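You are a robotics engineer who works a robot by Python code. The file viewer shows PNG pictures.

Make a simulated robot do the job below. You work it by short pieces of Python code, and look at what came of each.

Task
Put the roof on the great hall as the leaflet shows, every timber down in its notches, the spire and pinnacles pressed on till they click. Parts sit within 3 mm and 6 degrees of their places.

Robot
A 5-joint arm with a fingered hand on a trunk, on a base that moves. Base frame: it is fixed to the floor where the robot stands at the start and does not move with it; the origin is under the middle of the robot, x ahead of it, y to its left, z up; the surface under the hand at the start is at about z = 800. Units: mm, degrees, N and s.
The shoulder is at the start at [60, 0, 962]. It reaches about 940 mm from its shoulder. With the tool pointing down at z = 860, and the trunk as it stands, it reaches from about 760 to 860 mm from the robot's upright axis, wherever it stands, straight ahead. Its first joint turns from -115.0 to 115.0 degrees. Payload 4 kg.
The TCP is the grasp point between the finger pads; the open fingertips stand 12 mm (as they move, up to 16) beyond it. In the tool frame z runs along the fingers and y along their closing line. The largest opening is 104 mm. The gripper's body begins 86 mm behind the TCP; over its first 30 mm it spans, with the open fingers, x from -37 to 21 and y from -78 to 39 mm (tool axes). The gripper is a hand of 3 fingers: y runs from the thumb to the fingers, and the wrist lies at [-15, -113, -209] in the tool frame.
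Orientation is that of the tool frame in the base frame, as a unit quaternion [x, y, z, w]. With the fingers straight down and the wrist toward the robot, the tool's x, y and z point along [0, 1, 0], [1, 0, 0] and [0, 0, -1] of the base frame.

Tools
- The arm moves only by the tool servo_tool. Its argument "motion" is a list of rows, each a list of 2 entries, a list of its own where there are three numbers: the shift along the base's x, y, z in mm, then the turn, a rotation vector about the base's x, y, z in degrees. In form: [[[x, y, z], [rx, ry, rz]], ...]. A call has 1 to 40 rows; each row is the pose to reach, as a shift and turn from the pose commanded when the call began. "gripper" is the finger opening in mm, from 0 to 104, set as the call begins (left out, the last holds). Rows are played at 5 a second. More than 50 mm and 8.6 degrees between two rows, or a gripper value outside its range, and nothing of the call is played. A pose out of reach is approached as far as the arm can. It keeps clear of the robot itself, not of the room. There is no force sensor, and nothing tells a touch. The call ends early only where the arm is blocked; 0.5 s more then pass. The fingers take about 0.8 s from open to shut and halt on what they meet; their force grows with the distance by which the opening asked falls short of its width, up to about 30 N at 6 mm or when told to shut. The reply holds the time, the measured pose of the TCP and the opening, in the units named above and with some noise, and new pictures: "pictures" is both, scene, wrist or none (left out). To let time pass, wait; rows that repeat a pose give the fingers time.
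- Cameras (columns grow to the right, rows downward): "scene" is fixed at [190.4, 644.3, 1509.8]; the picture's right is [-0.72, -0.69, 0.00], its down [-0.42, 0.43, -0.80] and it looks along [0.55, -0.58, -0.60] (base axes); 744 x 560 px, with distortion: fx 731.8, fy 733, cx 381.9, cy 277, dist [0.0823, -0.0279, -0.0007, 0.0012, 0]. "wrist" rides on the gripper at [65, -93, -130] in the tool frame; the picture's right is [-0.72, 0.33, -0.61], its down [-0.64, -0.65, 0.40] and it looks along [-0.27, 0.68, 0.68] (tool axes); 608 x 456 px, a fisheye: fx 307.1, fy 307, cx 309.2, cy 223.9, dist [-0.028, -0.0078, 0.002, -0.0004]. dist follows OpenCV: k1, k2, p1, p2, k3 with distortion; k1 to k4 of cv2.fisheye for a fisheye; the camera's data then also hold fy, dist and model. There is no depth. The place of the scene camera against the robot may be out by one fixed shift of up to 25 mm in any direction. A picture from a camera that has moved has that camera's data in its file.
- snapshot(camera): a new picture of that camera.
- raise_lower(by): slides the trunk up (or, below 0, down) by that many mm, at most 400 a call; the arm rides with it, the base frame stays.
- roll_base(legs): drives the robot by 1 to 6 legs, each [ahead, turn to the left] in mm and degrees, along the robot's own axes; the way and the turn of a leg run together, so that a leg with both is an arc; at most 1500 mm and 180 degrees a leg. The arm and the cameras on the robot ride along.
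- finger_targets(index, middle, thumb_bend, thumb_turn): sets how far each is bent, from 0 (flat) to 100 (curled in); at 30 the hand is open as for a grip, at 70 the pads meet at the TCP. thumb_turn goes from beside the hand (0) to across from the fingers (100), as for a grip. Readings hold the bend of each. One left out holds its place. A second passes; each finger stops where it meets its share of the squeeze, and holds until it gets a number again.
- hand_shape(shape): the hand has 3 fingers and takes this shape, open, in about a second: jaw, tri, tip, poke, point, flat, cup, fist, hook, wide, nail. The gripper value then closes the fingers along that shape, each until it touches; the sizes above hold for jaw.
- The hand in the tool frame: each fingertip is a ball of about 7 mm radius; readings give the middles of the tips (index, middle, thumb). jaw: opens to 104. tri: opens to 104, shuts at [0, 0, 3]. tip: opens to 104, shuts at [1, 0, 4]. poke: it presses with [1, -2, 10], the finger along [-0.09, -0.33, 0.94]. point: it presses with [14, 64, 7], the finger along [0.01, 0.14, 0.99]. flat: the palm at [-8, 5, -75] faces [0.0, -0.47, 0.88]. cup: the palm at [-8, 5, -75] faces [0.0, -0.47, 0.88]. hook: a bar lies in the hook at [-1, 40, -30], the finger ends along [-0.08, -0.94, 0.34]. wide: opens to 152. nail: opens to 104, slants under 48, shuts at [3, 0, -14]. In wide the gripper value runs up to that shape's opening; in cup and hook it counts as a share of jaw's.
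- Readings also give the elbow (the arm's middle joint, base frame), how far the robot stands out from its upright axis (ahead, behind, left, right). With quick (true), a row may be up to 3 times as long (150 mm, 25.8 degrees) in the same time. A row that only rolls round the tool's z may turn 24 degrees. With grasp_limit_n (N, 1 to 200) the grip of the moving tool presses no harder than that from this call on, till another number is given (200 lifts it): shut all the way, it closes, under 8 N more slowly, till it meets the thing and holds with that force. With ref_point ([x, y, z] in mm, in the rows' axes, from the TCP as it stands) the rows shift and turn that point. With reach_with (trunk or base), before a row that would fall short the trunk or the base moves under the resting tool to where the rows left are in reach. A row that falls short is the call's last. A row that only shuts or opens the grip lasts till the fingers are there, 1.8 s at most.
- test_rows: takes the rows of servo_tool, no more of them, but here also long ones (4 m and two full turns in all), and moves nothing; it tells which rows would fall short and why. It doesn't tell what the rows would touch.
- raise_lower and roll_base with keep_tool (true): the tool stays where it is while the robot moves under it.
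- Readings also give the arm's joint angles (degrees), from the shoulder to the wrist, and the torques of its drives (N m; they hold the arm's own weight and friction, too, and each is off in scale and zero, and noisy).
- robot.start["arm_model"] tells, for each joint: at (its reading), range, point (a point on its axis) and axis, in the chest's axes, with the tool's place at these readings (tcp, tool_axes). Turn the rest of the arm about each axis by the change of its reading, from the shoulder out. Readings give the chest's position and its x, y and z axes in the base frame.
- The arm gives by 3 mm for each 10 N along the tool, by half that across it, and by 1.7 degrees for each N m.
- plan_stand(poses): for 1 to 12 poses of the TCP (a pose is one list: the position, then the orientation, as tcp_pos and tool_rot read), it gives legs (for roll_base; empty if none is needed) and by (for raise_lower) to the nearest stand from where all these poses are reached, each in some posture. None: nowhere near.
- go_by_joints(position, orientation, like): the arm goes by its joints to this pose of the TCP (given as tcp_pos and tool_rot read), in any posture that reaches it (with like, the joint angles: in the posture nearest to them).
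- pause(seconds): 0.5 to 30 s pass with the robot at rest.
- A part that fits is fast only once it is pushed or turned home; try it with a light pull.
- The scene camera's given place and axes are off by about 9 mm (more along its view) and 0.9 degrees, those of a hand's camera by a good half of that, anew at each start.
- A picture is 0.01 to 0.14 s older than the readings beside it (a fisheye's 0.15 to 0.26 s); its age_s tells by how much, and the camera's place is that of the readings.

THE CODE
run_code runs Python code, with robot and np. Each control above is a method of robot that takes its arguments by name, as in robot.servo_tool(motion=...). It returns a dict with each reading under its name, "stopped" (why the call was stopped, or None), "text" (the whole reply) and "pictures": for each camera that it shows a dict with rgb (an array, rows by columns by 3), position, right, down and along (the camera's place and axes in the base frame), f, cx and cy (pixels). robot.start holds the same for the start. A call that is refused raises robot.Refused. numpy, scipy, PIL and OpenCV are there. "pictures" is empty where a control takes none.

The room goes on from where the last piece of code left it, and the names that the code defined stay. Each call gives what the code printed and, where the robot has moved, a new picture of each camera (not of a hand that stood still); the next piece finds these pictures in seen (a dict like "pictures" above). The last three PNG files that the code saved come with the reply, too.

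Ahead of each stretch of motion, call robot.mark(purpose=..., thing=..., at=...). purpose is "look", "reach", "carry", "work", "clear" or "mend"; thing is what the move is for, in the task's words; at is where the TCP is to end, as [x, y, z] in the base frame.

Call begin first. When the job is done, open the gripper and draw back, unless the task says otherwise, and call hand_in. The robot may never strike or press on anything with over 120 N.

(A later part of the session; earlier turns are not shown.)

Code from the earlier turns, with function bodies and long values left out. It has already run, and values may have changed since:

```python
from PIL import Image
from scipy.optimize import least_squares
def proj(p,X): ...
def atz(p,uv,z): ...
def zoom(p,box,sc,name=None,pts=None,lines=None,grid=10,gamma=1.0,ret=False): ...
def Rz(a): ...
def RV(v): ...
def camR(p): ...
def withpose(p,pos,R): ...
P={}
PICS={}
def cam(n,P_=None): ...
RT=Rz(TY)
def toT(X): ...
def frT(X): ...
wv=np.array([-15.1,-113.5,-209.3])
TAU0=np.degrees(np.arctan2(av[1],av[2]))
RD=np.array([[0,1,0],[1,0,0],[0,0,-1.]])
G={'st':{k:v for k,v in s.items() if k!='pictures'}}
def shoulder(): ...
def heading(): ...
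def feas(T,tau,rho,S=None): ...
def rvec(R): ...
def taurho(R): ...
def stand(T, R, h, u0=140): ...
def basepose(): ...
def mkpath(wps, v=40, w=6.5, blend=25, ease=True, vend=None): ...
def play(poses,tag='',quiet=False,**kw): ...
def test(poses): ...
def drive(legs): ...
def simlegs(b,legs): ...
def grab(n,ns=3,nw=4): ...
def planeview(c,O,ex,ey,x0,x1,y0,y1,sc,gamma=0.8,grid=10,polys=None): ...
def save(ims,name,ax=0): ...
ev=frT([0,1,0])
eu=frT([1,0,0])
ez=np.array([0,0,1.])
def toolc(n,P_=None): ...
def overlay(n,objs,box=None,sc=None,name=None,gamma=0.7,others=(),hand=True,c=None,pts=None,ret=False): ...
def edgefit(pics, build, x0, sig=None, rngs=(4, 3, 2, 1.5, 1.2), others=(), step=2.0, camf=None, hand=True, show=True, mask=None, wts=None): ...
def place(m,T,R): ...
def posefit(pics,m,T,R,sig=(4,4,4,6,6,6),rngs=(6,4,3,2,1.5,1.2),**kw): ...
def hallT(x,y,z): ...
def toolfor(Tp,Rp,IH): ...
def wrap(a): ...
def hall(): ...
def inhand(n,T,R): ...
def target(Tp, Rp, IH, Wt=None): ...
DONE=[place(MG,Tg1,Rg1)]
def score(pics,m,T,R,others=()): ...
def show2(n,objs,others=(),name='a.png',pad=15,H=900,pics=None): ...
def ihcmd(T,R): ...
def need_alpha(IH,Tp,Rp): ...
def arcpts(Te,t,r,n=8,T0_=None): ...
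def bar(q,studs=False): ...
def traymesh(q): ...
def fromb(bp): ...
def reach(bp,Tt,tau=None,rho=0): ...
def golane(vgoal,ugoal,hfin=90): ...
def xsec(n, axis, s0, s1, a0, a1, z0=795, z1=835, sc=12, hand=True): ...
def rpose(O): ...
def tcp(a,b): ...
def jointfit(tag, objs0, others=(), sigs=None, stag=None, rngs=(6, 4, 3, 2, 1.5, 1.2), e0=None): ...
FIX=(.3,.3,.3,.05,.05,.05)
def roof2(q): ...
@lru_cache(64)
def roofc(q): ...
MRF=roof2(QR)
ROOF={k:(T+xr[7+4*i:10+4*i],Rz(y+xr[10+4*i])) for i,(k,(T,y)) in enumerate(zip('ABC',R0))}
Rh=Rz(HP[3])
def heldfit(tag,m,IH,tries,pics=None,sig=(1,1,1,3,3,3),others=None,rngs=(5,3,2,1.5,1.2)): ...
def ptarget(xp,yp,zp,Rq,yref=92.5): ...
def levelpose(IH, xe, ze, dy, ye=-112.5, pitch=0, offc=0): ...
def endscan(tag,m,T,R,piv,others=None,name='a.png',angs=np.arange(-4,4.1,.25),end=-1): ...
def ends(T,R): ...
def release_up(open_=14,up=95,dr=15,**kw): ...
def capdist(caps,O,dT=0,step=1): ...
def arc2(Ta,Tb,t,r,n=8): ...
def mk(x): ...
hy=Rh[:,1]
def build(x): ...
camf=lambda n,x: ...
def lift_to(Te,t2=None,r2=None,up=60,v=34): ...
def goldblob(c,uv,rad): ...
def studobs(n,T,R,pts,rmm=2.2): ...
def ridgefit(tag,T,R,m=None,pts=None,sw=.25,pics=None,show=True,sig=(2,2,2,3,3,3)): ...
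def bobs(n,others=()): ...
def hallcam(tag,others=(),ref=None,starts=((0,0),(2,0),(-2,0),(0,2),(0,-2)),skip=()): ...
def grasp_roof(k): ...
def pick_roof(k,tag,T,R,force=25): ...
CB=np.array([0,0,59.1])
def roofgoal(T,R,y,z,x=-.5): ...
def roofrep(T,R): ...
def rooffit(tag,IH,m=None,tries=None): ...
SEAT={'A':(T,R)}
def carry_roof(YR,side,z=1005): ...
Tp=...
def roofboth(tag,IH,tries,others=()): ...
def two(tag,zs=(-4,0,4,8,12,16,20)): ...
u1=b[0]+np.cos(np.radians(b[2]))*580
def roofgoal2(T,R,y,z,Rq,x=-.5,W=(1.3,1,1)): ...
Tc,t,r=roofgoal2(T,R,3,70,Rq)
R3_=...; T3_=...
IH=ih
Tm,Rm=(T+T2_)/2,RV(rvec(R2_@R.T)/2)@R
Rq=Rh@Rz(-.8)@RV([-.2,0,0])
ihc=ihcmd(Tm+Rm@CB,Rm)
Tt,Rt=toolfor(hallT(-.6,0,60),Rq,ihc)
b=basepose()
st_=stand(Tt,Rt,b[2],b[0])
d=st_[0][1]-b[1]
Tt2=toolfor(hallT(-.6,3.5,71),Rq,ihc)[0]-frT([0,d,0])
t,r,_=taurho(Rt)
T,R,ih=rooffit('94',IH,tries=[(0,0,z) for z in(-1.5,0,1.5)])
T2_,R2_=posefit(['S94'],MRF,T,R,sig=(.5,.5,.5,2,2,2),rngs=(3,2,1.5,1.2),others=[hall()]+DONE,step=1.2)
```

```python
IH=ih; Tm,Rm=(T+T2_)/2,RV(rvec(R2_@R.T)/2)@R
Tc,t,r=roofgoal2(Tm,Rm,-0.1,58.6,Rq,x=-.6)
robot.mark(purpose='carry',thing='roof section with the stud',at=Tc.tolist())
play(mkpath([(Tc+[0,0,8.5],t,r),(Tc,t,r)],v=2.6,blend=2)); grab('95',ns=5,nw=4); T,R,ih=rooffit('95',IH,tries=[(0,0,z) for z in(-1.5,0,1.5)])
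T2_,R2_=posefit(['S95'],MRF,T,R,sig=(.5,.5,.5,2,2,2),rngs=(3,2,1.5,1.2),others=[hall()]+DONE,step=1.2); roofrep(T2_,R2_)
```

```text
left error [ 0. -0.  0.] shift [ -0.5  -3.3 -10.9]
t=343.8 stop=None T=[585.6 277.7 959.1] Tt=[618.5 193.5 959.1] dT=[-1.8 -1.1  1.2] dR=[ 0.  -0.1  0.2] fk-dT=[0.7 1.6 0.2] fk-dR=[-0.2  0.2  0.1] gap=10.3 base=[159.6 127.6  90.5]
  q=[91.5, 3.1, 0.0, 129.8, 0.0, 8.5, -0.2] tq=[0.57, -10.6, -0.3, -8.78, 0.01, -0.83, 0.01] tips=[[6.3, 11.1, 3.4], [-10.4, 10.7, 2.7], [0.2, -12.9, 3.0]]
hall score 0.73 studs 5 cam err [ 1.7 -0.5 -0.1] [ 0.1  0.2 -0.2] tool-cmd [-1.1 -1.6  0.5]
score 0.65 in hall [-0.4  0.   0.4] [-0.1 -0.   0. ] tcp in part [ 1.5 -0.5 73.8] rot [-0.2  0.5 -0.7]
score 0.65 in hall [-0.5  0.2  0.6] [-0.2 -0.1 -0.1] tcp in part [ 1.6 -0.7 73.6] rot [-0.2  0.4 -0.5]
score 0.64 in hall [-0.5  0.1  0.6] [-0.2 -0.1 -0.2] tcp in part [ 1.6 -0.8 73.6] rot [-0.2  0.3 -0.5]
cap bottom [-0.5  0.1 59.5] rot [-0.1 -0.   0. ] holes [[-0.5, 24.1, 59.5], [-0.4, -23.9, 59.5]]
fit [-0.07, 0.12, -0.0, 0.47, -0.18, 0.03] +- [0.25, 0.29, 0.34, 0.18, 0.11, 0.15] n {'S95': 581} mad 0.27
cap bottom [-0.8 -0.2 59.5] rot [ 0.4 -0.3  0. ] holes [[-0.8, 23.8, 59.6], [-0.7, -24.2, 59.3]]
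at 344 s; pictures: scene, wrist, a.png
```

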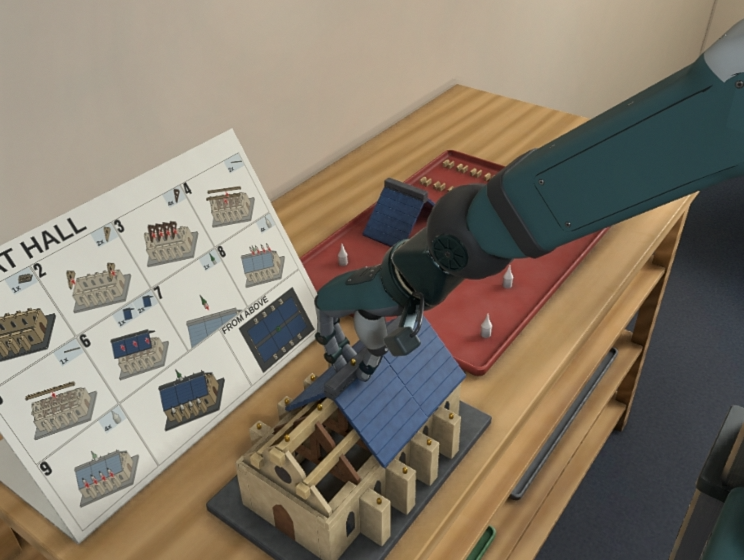

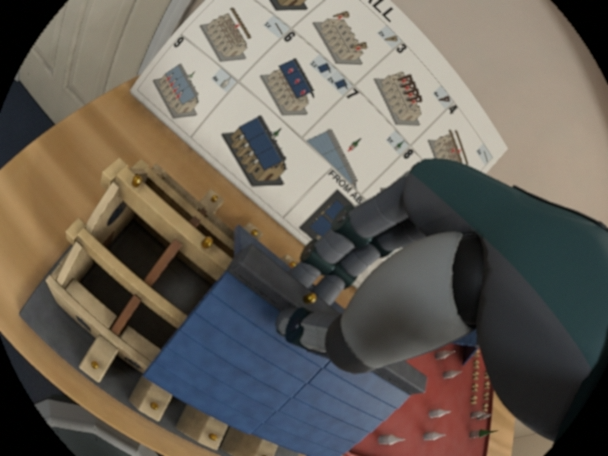

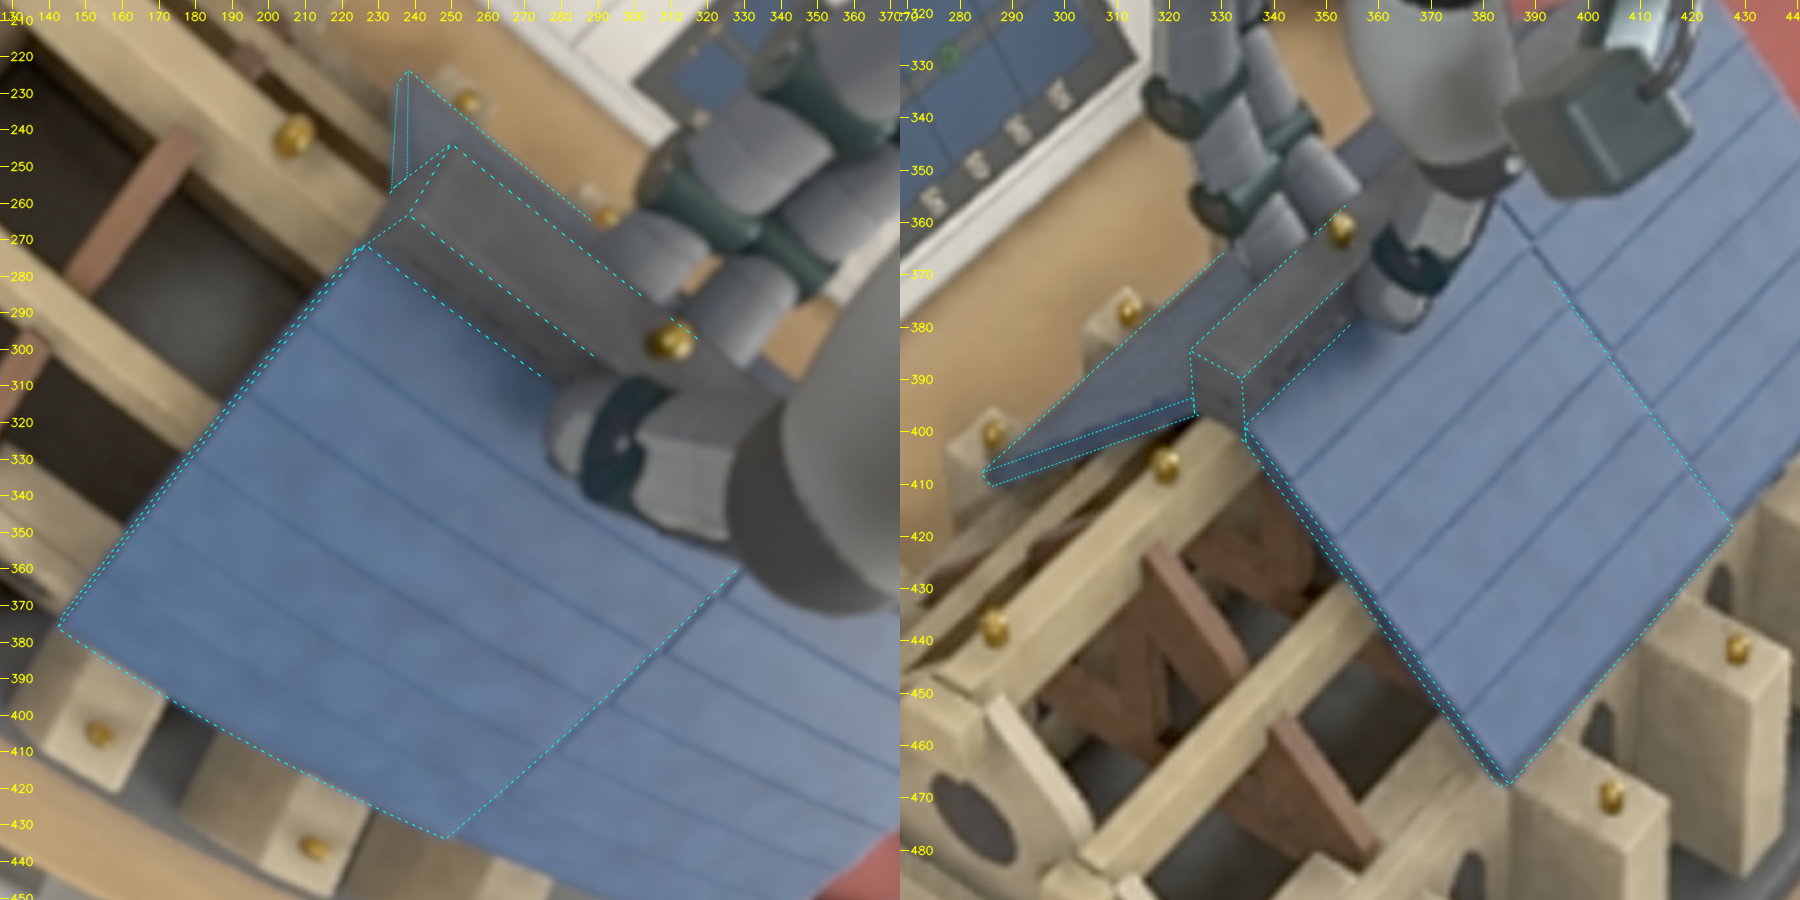

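```python
RC_=((T+T2_)/2,RV(rvec(R2_@R.T)/2)@R)
ims=[]
for n in['S69','W61','W88','W70']:
    ims.append(planeview(cam(n),[0,0,0],-ev,eu,500,2500,-400,1300,.42,grid=200,gamma=.6))
save([np.concatenate(ims[:2],1),np.concatenate(ims[2:],1)],'a.png',0)
zoom(cam('S69'),(560,20,744,260),5,'b.png',gamma=.6)
for px in[(650,134),(698,82),(743,92),(698,62)]: print(px,toT(np.ravel(atz(cam('S69'),np.array([px]),0))))
```

```text
(650, 134) [ 1068.2 -2460.6     0. ]
(698, 82) [ 1077.8 -3127.1     0. ]
(743, 92) [  867.3 -3120.4     0. ]
(698, 62) [ 1159.4 -3381.2     0. ]
at 344 s; pictures: a.png, b.png
```

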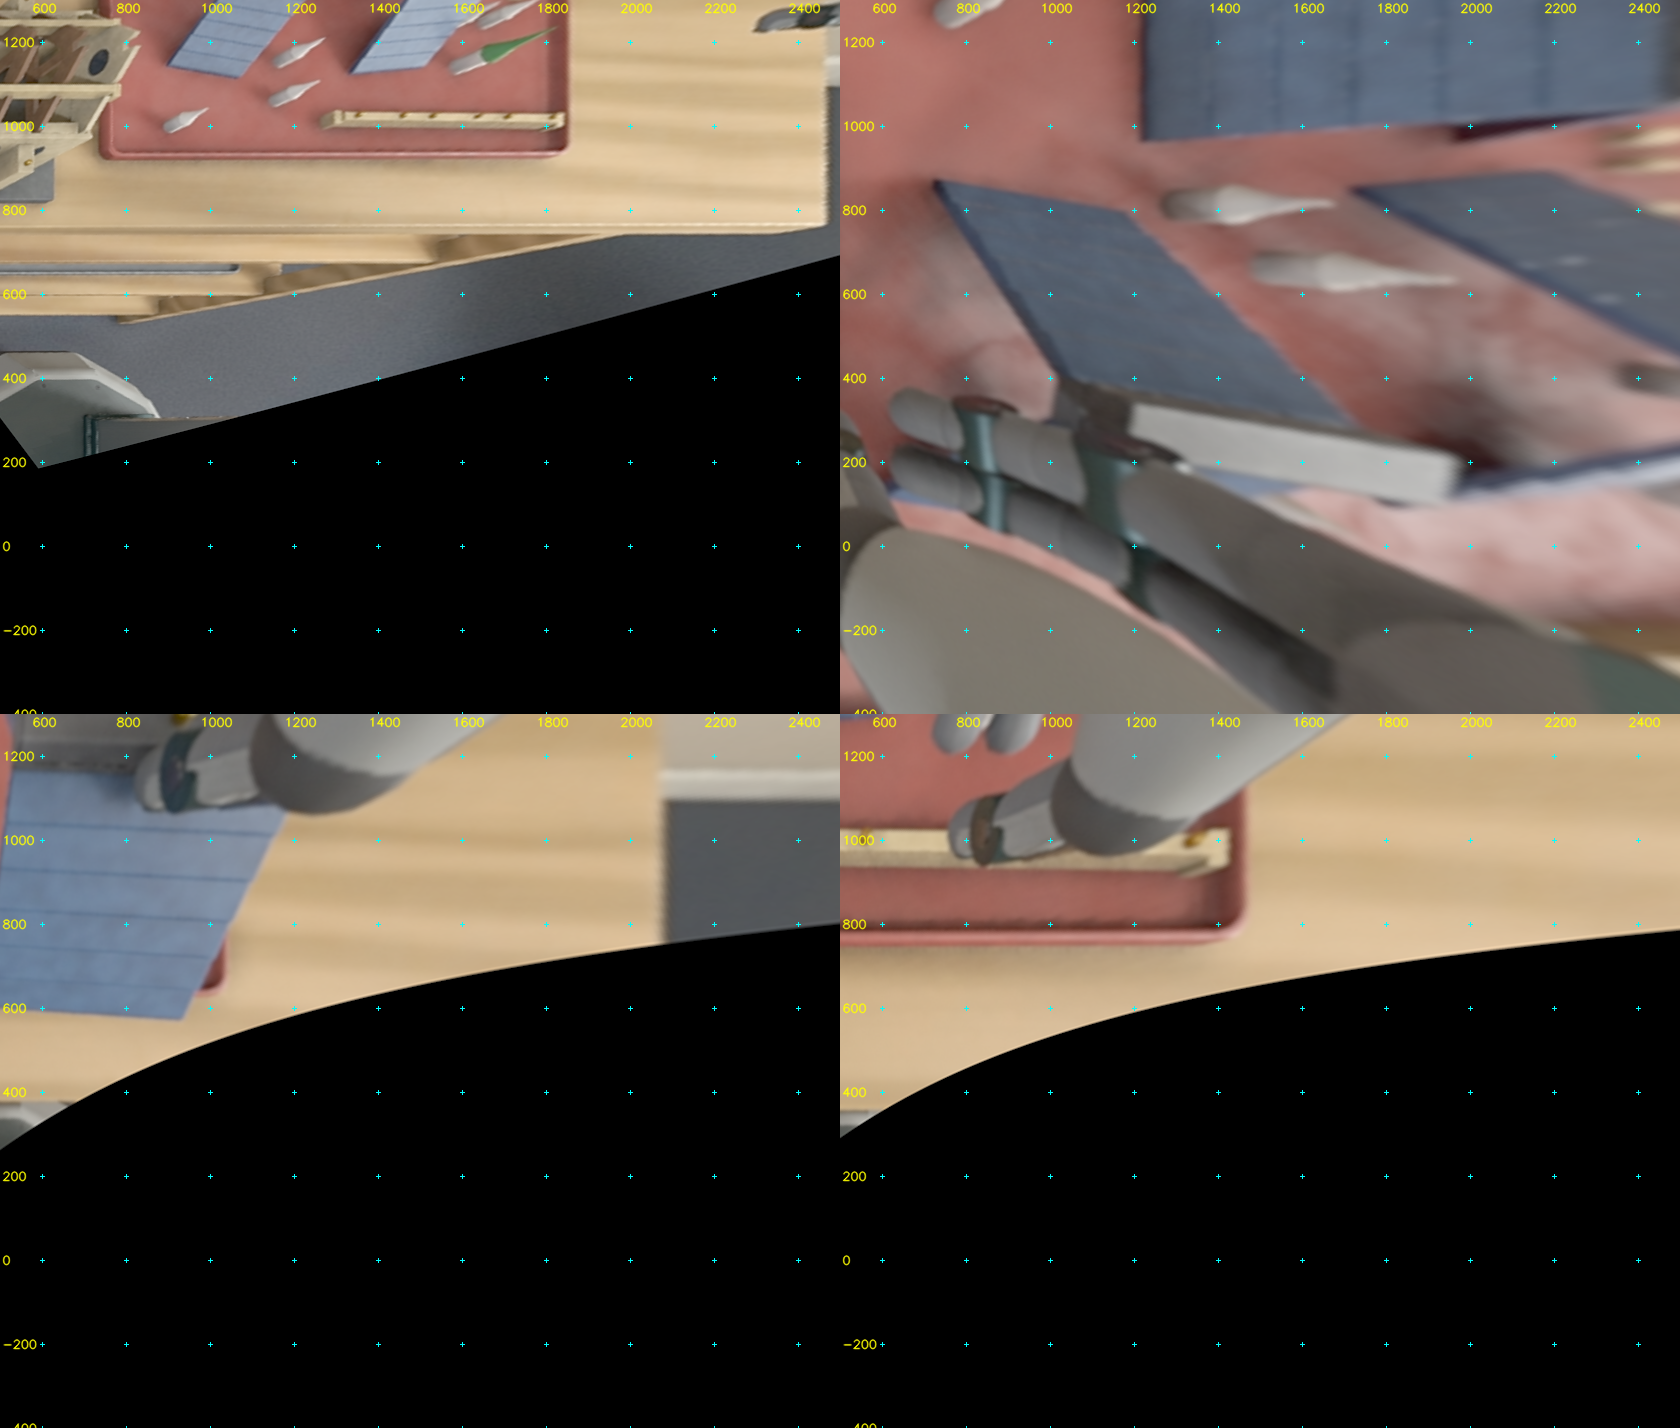

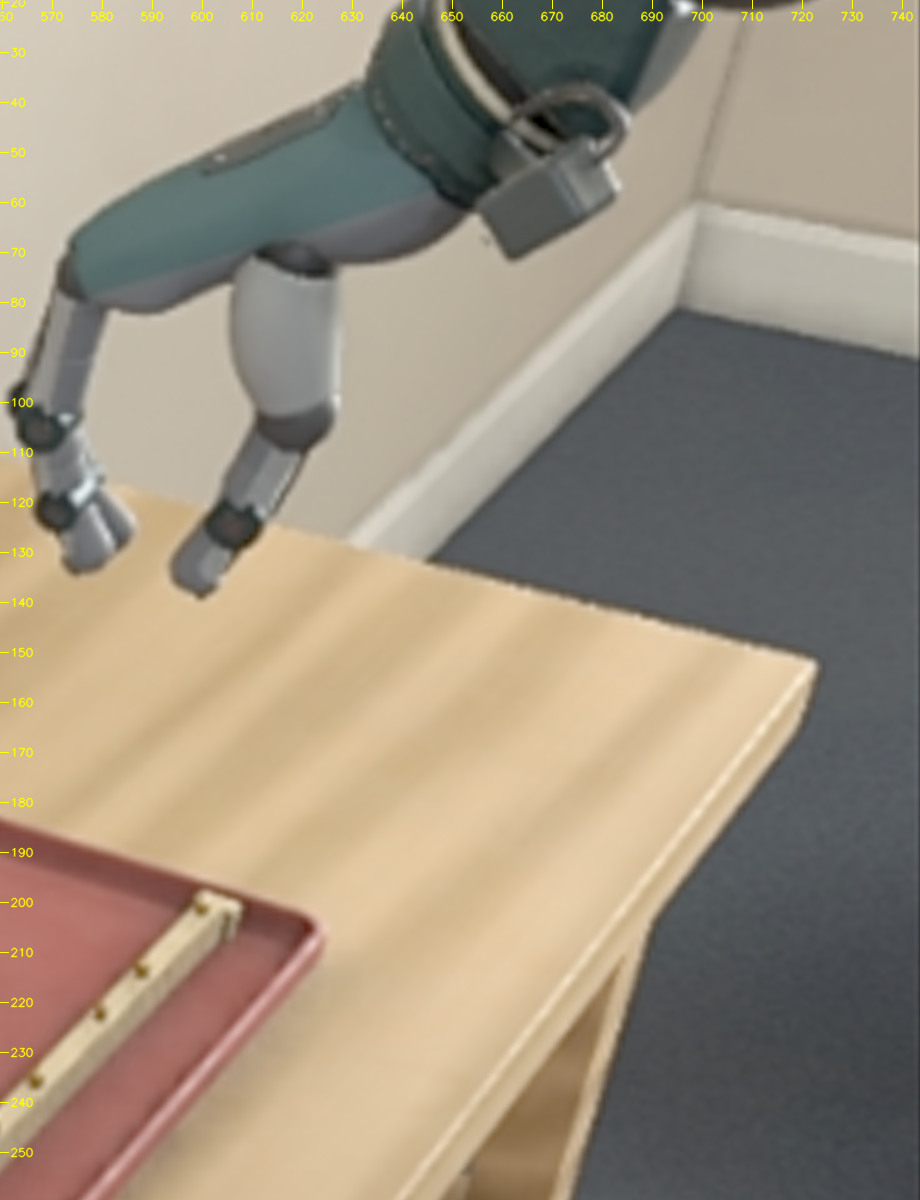

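```python
release_up(24,55,dr=0)
b=basepose(); G['thing']='roof section'; Tg,Rg=grasp_roof('B'); robot.mark(purpose='reach',thing='roof section',at=Tg.tolist())
drive([[-1130-b[1],0]]); grab('96',ns=5,nw=3)
T,R=posefit(['S96'],MRF,*RC_,sig=(.7,.7,1.5,1,1,1),rngs=(3,2,1.5),others=[hall()]+DONE,step=1.5); roofrep(T,R); SEAT['C']=(T,R); DONE.append(place(MRF,T,R))
Image.fromarray(planeview(cam('W96'),[0,0,0],-ev,eu,600,1900,0,1200,.9,grid=100,gamma=.6)).save('a.png')
```

```text
t=346.2 stop=None T=[ 584.5  278.3 1014.4] Tt=[ 617.5  194.2 1014.4] dT=[-2.9 -0.5  1.5] dR=[-0.1 -0.1  0. ] fk-dT=[1.  1.  0.4] fk-dR=[ 0.1  0.1 -0. ] gap=23.3 base=[159.5 127.5  90.5]
  q=[91.5, -1.8, 0.0, 124.3, 0.0, 20.5, 0.1] tq=[0.48, -10.09, -0.38, -10.26, 0.06, -0.66, 0.01] tips=[[6.2, 19.5, 4.5], [-10.9, 19.9, 4.1], [0.2, -20.2, 3.2]]
t=352.5 stop=None T=[ 771.7 -956.7 1013.5] Tt=[  631.  -1054.8  1013.5] dT=[0. 0. 0.] dR=[-0.1 -0.1 -0.1] fk-dT=[-0.1  0.6  1.1] fk-dR=[0.1 0.1 0.1] gap=23.3 base=[  171.1 -1123.1    90.6]
  q=[91.4, -1.7, 0.0, 124.2, 0.0, 20.4, 0.1] tq=[0.66, -10.26, -0.34, -10.11, 0.07, -0.75, 0.0] tips=[[6.2, 19.5, 4.5], [-10.9, 19.9, 4.1], [0.2, -20.2, 3.2]]
fit [0.15, 0.31, 0.22, 0.31, -0.52, 0.07] +- [0.36, 0.39, 0.5, 0.16, 0.09, 0.13] n {'S96': 645} mad 0.22
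cap bottom [-1.  -0.  59.7] rot [ 0.4 -0.7  0.1] holes [[-1.0, 24.0, 59.9], [-0.9, -24.0, 59.6]]
at 353 s; pictures: scene, wrist, a.png
```

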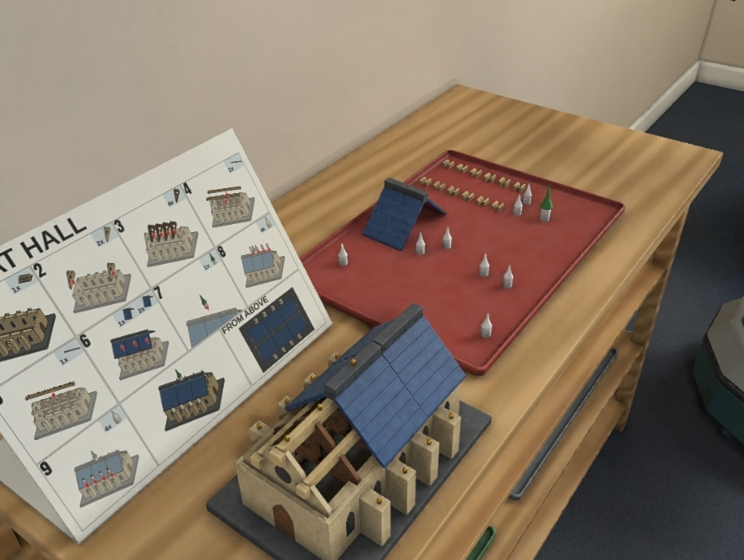

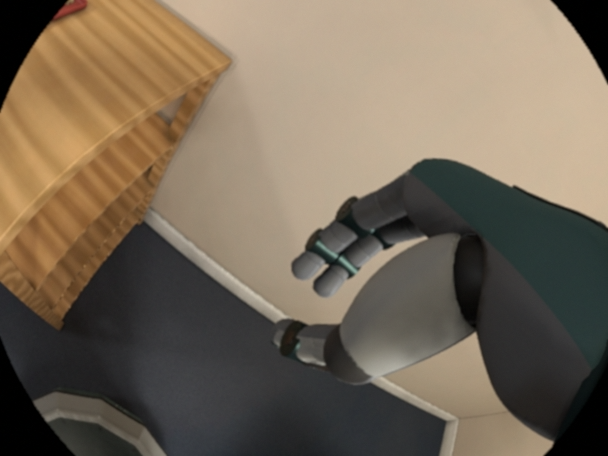

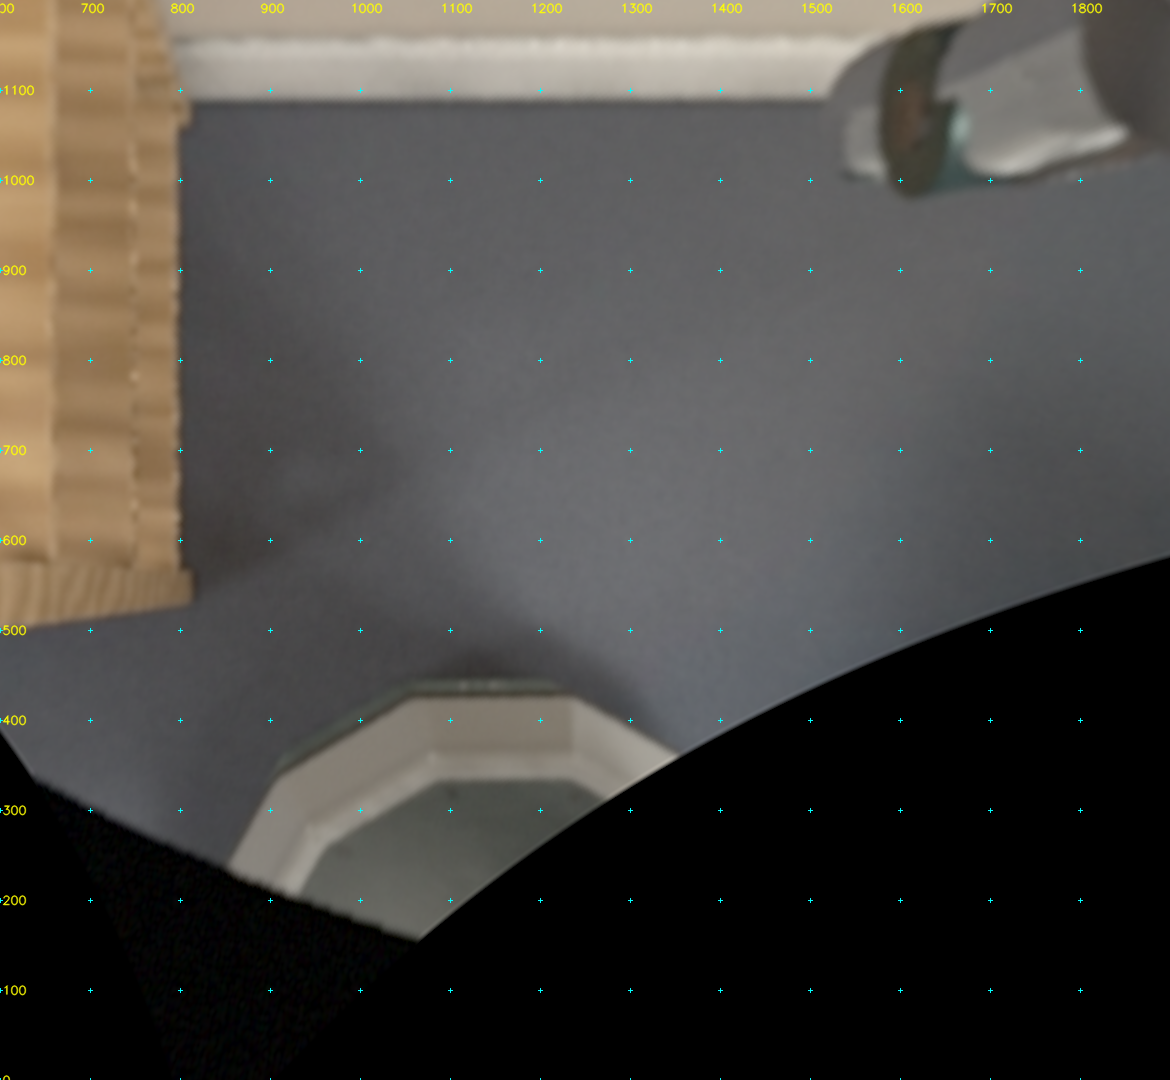

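```python
c=cam('W96'); print(toT(c['position']),G['st']['stands out'])
a=zoom(c,(0,30,260,456),2.6,ret=True,gamma=.6); b_=zoom(cam('S96'),(580,130,744,470),1107/340,ret=True,gamma=.6); h=min(a.shape[0],b_.shape[0]); save([a[:h],b_[:h]],'a.png',1)
for px,z in[((231,63),803.5),((100,143),803.5),((2,246),803.5),((60,330),0),((143,221),0)]: print(px,toT(np.ravel(atz(c,np.array([px]),z))))
for px,z in[((722,152),803.5),((457,85),803.5),((623,431),0),((616,429),0)]: print(px,toT(np.ravel(atz(cam('S96'),np.array([px]),z))))
```

```text
[ 552.2 -989.3 1135.3] [286.0, 286.0, 326.0, 518.0]
(231, 63) [1080.8 -822.2  803.5]
(100, 143) [ 745.6 -820.5  803.5]
(2, 246) [ 562.5 -827.4  803.5]
(60, 330) [ 534.4 -814.9    0. ]
(143, 221) [1086.5 -812.8    0. ]
(722, 152) [ 500.2 -806.8  803.5]
(457, 85) [1088.9 -799.6  803.5]
(623, 431) [ 526.6 -783.3    0. ]
(616, 429) [ 543.6 -779.1    0. ]
at 353 s; pictures: a.png
```

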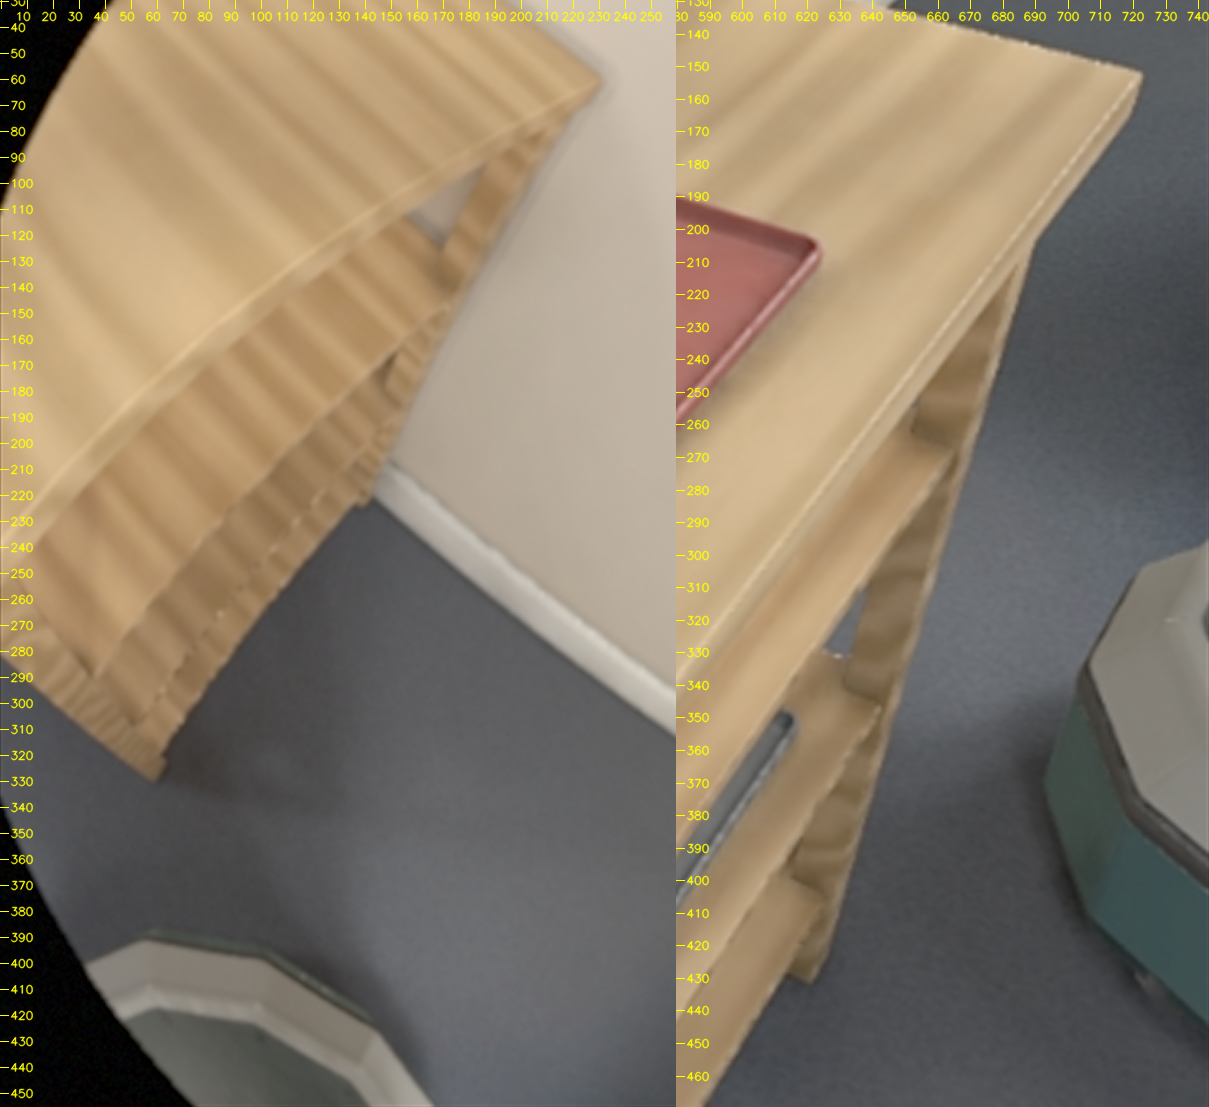

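```python
b=basepose(); S=shoulder(); a=np.radians(heading()-9); Te=np.r_[S[:2]+470*np.array([np.cos(a),np.sin(a)]),1013]
ps=mkpath(arcpts(Te,TAU0+4,0),v=46,w=7.5); print(len(ps)); test(ps)
def mk(x): return [[x[0],180-b[2]],[x[1],0],[0,-90.]]
o=least_squares(lambda x:simlegs(b,mk(x))[:2]-[728,-1168],[-60,-500]); L=mk(o.x); print(L,simlegs(b,L))
robot.mark(purpose='reach',thing='roof section',at=Tg.tolist())
play(ps); drive(L); grab('97',ns=3,nw=3)
```

```text
16
every row is in reach
fingertips at the last pose, as now bent (base frame): [[315.0, -539.0, 1010.0], [332.0, -540.0, 1010.0], [320.0, -578.0, 1009.0]]
[[np.float64(-70.74697605049056), np.float64(89.39018858539409)], [np.float64(-511.6020863665402), 0], [0, -90.0]] [  728. -1168.    90.]
t=356.3 stop=None T=[ 319.9 -558.2 1014.2] Tt=[ 239.1 -597.3 1014.2] dT=[-0.1  0.9  1.2] dR=[ 0.1  0.2 -0.1] fk-dT=[-0.5 -0.7  0. ] fk-dR=[-0.  -0.1  0. ] gap=23.4 base=[  171.  -1122.7    90.6]
  q=[10.8, -1.8, 0.0, 125.9, 0.0, 14.8, 0.1] tq=[0.11, -9.53, -0.41, -10.27, 0.06, -0.8, -0.04] tips=[[6.2, 19.5, 4.5], [-10.9, 19.9, 4.1], [0.2, -20.2, 3.2]]
t=366.8 stop=None T=[ 875.1 -526.  1013.3] Tt=[ 793.4 -642.7 1013.3] dT=[0. 0. 0.] dR=[-0.1  0.1 -0. ] fk-dT=[1.3 0.3 0.7] fk-dR=[ 0.1 -0.1  0. ] gap=23.4 base=[  727.2 -1167.4    90.5]
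  q=[10.7, -1.8, 0.0, 125.9, 0.0, 14.8, 0.1] tq=[0.43, -10.79, -0.36, -9.83, 0.03, -0.89, 0.01] tips=[[6.2, 19.5, 4.5], [-10.9, 19.9, 4.1], [0.2, -20.2, 3.2]]
at 367 s; pictures: scene, wrist
```

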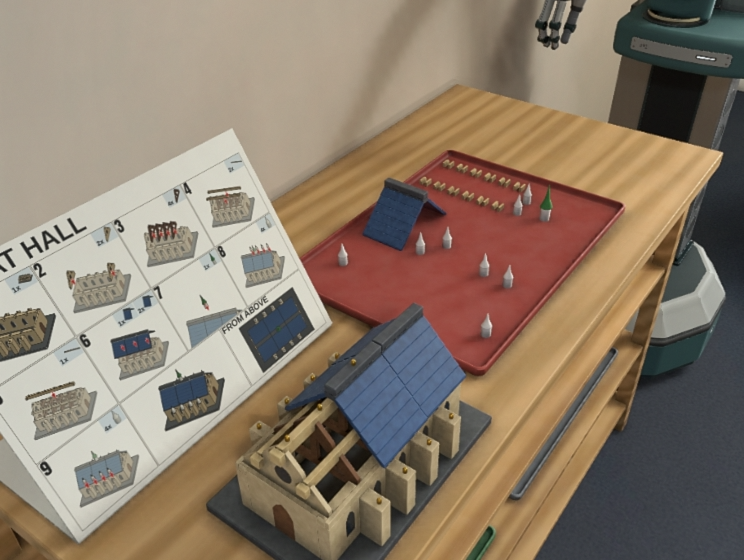

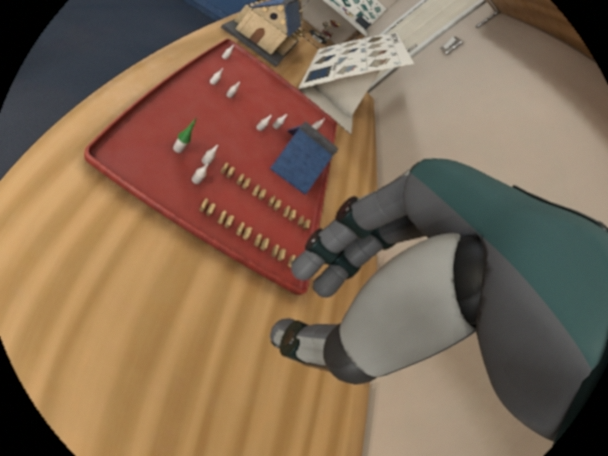

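```python
drive([[53,0]])
def capgrip(T,yaw,el):
    def res(x):
        R=feas(T,x[0],x[1]); y=R[:,1]; return [wrap(np.degrees(np.arctan2(y[1],y[0]))-yaw),np.degrees(np.arcsin(y[2]))-el]
    o=least_squares(res,[TAU0+el,0]); R=feas(T,*o.x); W=T+R@wv-shoulder(); print('tau,rho',o.x,'phi',np.degrees(np.arcsin(R[2,0])),'wrist',np.hypot(*W[:2]),np.linalg.norm(W)); return o.x
yawB=rvec(ROOF['B'][1])[2]; TgB=ROOF['B'][0]+[0,0,74.5]
t,r=capgrip(TgB,yawB,7); Rg=feas(TgB,t,r); Th=TgB-Rg[:,2]*32
ps=mkpath([(Th-Rg[:,2]*45-ev*25,t,r),(Th,t,r)],v=38,blend=30); q=test(ps+[(TgB,Rg)])
if 'every row' in q['text']:
    play(ps); grab('98',ns=3,nw=4)
    ps=jointfit('98',[(MRF,*ROOF['B']),(MRF,*SEAT['A'])],others=[],sigs=[(2,2,.7,.1,.1,1),FIX],stag='97')
    overlay('W98',[place(MRF,*p) for p in ps],box=(60,0,500,456),sc=3,name='a.png')
```

```text
t=368.0 stop=None T=[ 868.  -472.6 1013.2] Tt=[ 793.8 -588.8 1013.2] dT=[0. 0. 0.] dR=[-0.1  0.  -0. ] fk-dT=[-0.1  0.3 -0.1] fk-dR=[ 0.1 -0.   0. ] gap=23.4 base=[  726.  -1113.3    90.6]
  q=[10.8, -1.8, 0.0, 125.9, 0.0, 14.8, 0.1] tq=[0.52, -10.01, -0.3, -10.17, 0.0, -0.77, 0.0] tips=[[6.2, 19.5, 4.5], [-10.9, 19.9, 4.1], [0.2, -20.2, 3.2]]
tau,rho [ 44.6 -11.3] phi -7.921567139710283 wrist 678.8454054898566 679.6619774247187
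every row is in reach
fingertips at the last pose, as now bent (base frame): [[872.0, -106.0, 878.0], [889.0, -104.0, 880.0], [883.0, -144.0, 875.0]]
t=371.0 stop=None T=[ 875.8 -130.6  912.8] Tt=[ 849.1 -251.2  912.8] dT=[ 0.  -1.6  0.6] dR=[-0.  -0.1 -0. ] fk-dT=[ 0.6 -0.1 -2.2] fk-dR=[-0.2  0.   0.1] gap=23.4 base=[  726.1 -1113.8    90.5]
  q=[9.9, 63.9, 0.0, 40.5, 0.0, 31.2, -11.4] tq=[0.49, -28.76, -0.32, -10.91, 0.07, -0.95, 0.02] tips=[[6.2, 19.5, 4.5], [-10.9, 19.9, 4.1], [0.2, -20.2, 3.2]]
cam err [-0.4  0.3 -1.2] [ 0.5 -0.1  0.2] tool-cmd [-0.7  0.7 -1.5]
  part [ 853.1 -245.   806.7] [-0.1  0.2 89.4] moved [-0.7  0.8  0.5] score 0.51 0.85
  part [617.8 111.4 885.3] [-0.3 -0.6 -1. ] moved [-0.2 -0.7  0.3] score 0.58 0.73
at 371 s; pictures: scene, wrist, a.png
```

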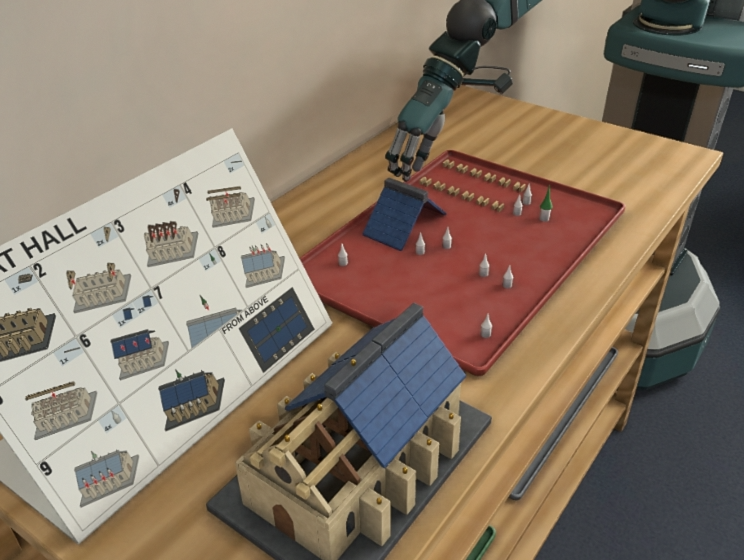

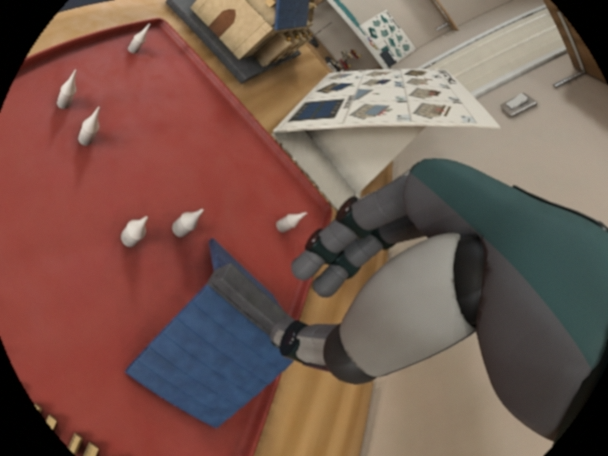

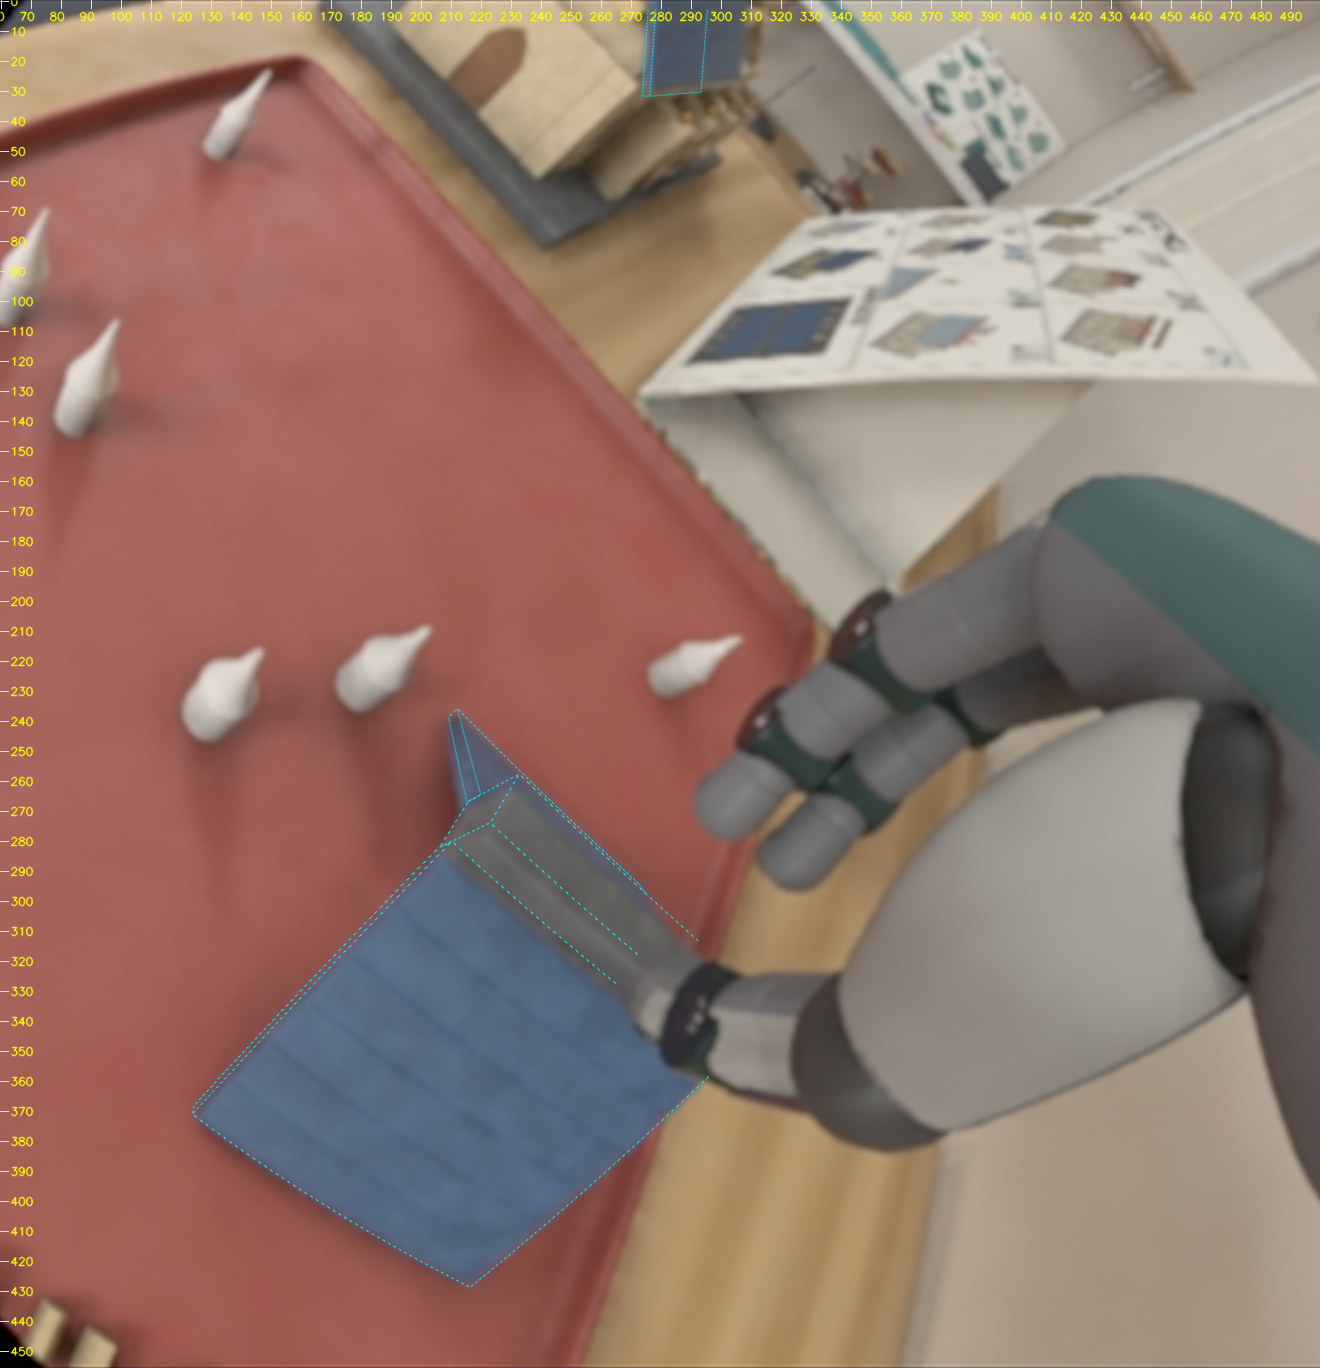

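```python
def camfit(tag,objs,starts,others=(),sigt=2.5,sigr=.2):
    w='W'+tag; P['e_t'+w][:]=0; P['e_r'+w][:]=0; base=cam(w); Rb=camR(base); out=[]; ref=[place(*o) for o in objs]
    for d0 in starts:
        d0=np.r_[d0,0,0,0]; cf=lambda n,x:withpose(base,base['position']+(x+d0)[:3],RV(x[3:])@Rb)
        x=d0+edgefit([w],lambda x:ref,np.zeros(6),sig=[sigt]*3+[sigr]*3,rngs=(4,3,2,1.5,1.2),others=others,camf=cf,step=1.5,show=False)
        P['e_t'+w]=x[:3].copy(); P['e_r'+w]=x[3:].copy(); out.append((score([w],*objs[0],list(others)+ref[1:]),x))
    out.sort(key=lambda o:-o[0]); print([(round(s_,2),(RT.T@x[:3]).round(1).tolist()) for s_,x in out[:4]]); x=out[0][1]; P['e_t'+w]=x[:3].copy(); P['e_r'+w]=x[3:].copy(); print(x[3:],'tool-cmd',RT.T@(toolc(w)[0]-PICS[w]['cmd'][0]))
camfit('98',[(MRF,*ROOF['B'])],[ev*a+ez*b_ for a in(-3,0,3) for b_ in(-2,2,5)])
Tt,Rt=toolc('W98'); tips=np.array(G['st']['fingertips'])@Rt.T+Tt; c=cam('S98')
save([overlay('W98',[place(MRF,*ROOF['B'])],box=(110,220,330,440),sc=4,ret=True),overlay('S98',[place(MRF,*ROOF['B'])],box=(360,140,470,250),sc=8,ret=True,pts=proj(c,tips))],'a.png',1)
```

```text
[(0.62, [0.1, 3.2, 3.8]), (0.61, [0.1, 3.1, 3.6]), (0.6, [-0.4, 1.3, 1.4]), (0.6, [-0.3, 1.3, 1.6])]
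[-0.6  0.3  0.1] tool-cmd [-0.8  1.3  0.6]
at 371 s; pictures: a.png
```

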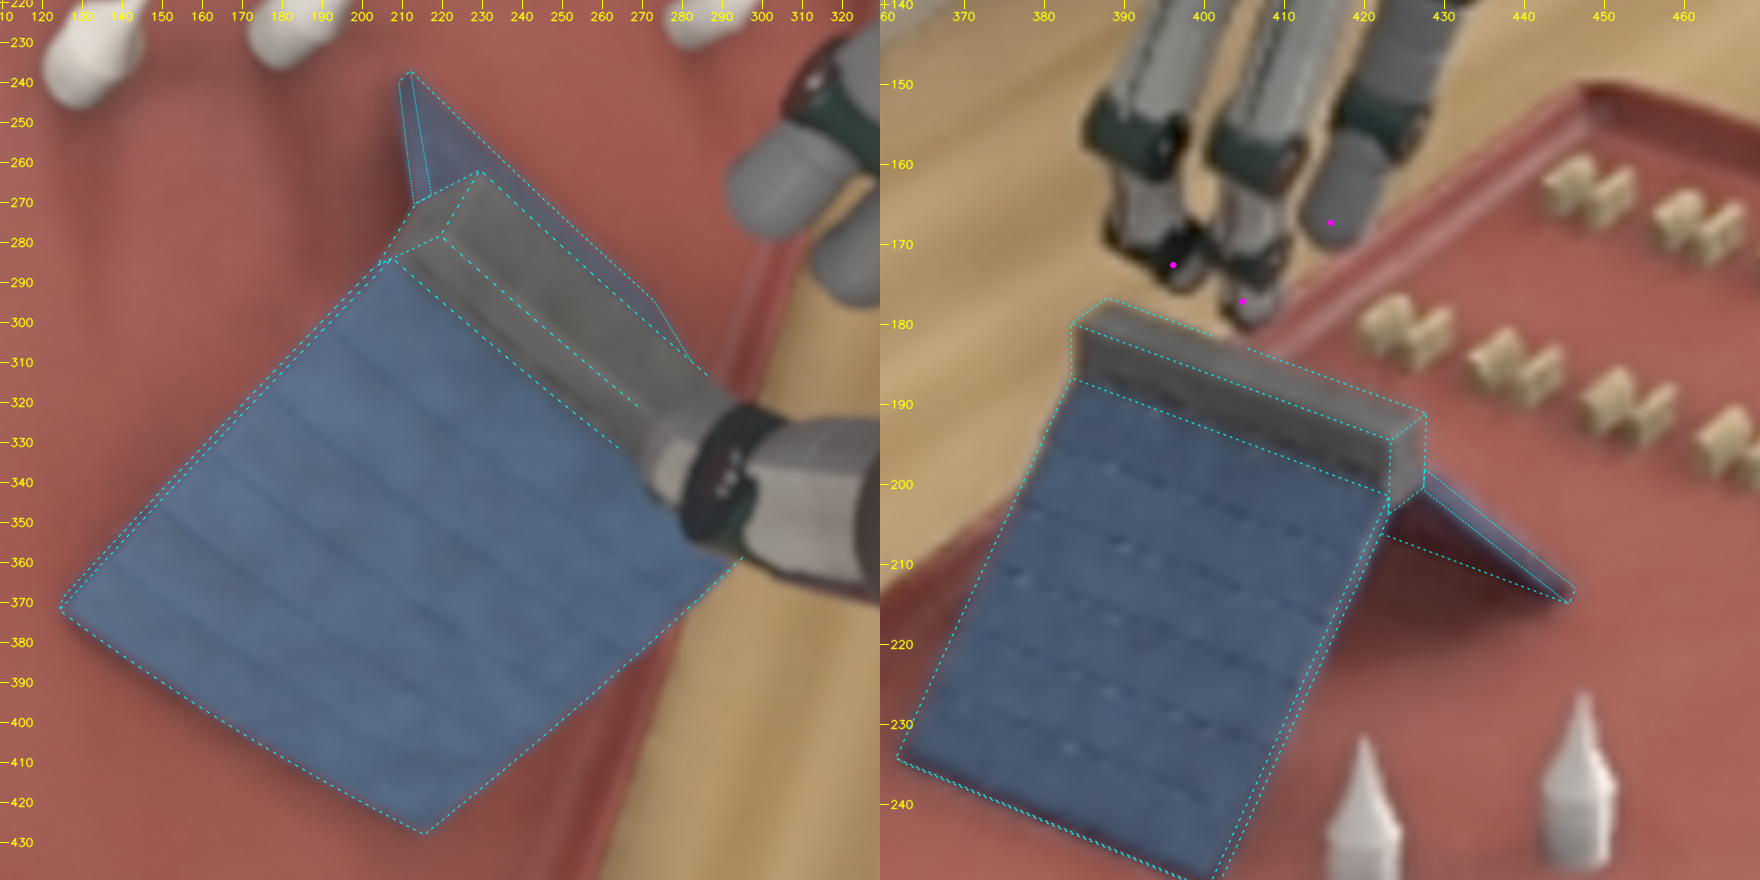

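```python
off=toolc('W98')[0]-G['T']; TB_,RB_=ROOF['B']; RB_=RB_@Rz(180) if RB_[:,0]@G['R'][:,1]<0 else RB_
Tc=TB_+RB_@np.array([.6,.8,74.3])-off; t,r=capgrip(Tc,yawB,7); zk=feas(Tc,t,r)[:,2]
robot.mark(purpose='reach',thing='roof section',at=Tc.tolist())
play(mkpath([(Tc-zk*16,t,r),(Tc,t,r)],v=12,blend=6),quiet=True)
play([(G['T'],G['R'])],gripper=0,grasp_limit_n=10); grab('99',ns=3,nw=4)
ps=jointfit('99',[(MRF,TB_,RB_)],others=[],sigs=[(2,2,.7,.3,.3,2)])
T,R=ps[0]; IH=inhand('W99',T,R); Tt,Rt=toolc('W99'); print('tcp in part',-IH[1].T@IH[0],rvec(IH[1]@RD),'tips',(np.array(G['st']['fingertips'])@Rt.T+Tt-T)@R)
show2('99',[place(MRF,T,R)])
```

```text
tau,rho [ 44.6 -11.3] phi -7.917870791293083 wrist 678.6648890337473 679.4406078712503
t=373.4 stop=None T=[ 880.3 -125.   879.3] Tt=[ 854.3 -246.3  879.3] dT=[ 0.6  0.3 -0.6] dR=[-0.1 -0.3  0.1] fk-dT=[-0.7 -0.5  0.8] fk-dR=[0.  0.1 0.1] gap=10.2 base=[  726.2 -1113.8    90.5]
  q=[10.1, 67.5, 0.0, 38.6, 0.0, 29.4, -11.6] tq=[0.53, -28.74, -0.28, -11.22, 0.02, -1.04, -0.01] tips=[[6.0, 10.0, 3.8], [-10.9, 12.1, 4.3], [-0.2, -12.7, 2.7]]
cam err [ 0.2  1.4 -1. ] [ 0.3 -0.   0. ] tool-cmd [ 0.5  2.2 -1. ]
  part [ 853.8 -245.9  806.1] [-0.3  0.5 89.4] moved [ 0.  -0.  -0.1] score 0.45 0.81
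tcp in part [ 0.8 -0.3 72.8] [ 7.7  8.2 -0.2] tips [[ 11.3   5.2  69.5]
 [ 13.2 -11.6  71.7]
 [-11.4  -0.9  68.5]]
at 373 s; pictures: scene, wrist, a.png
```

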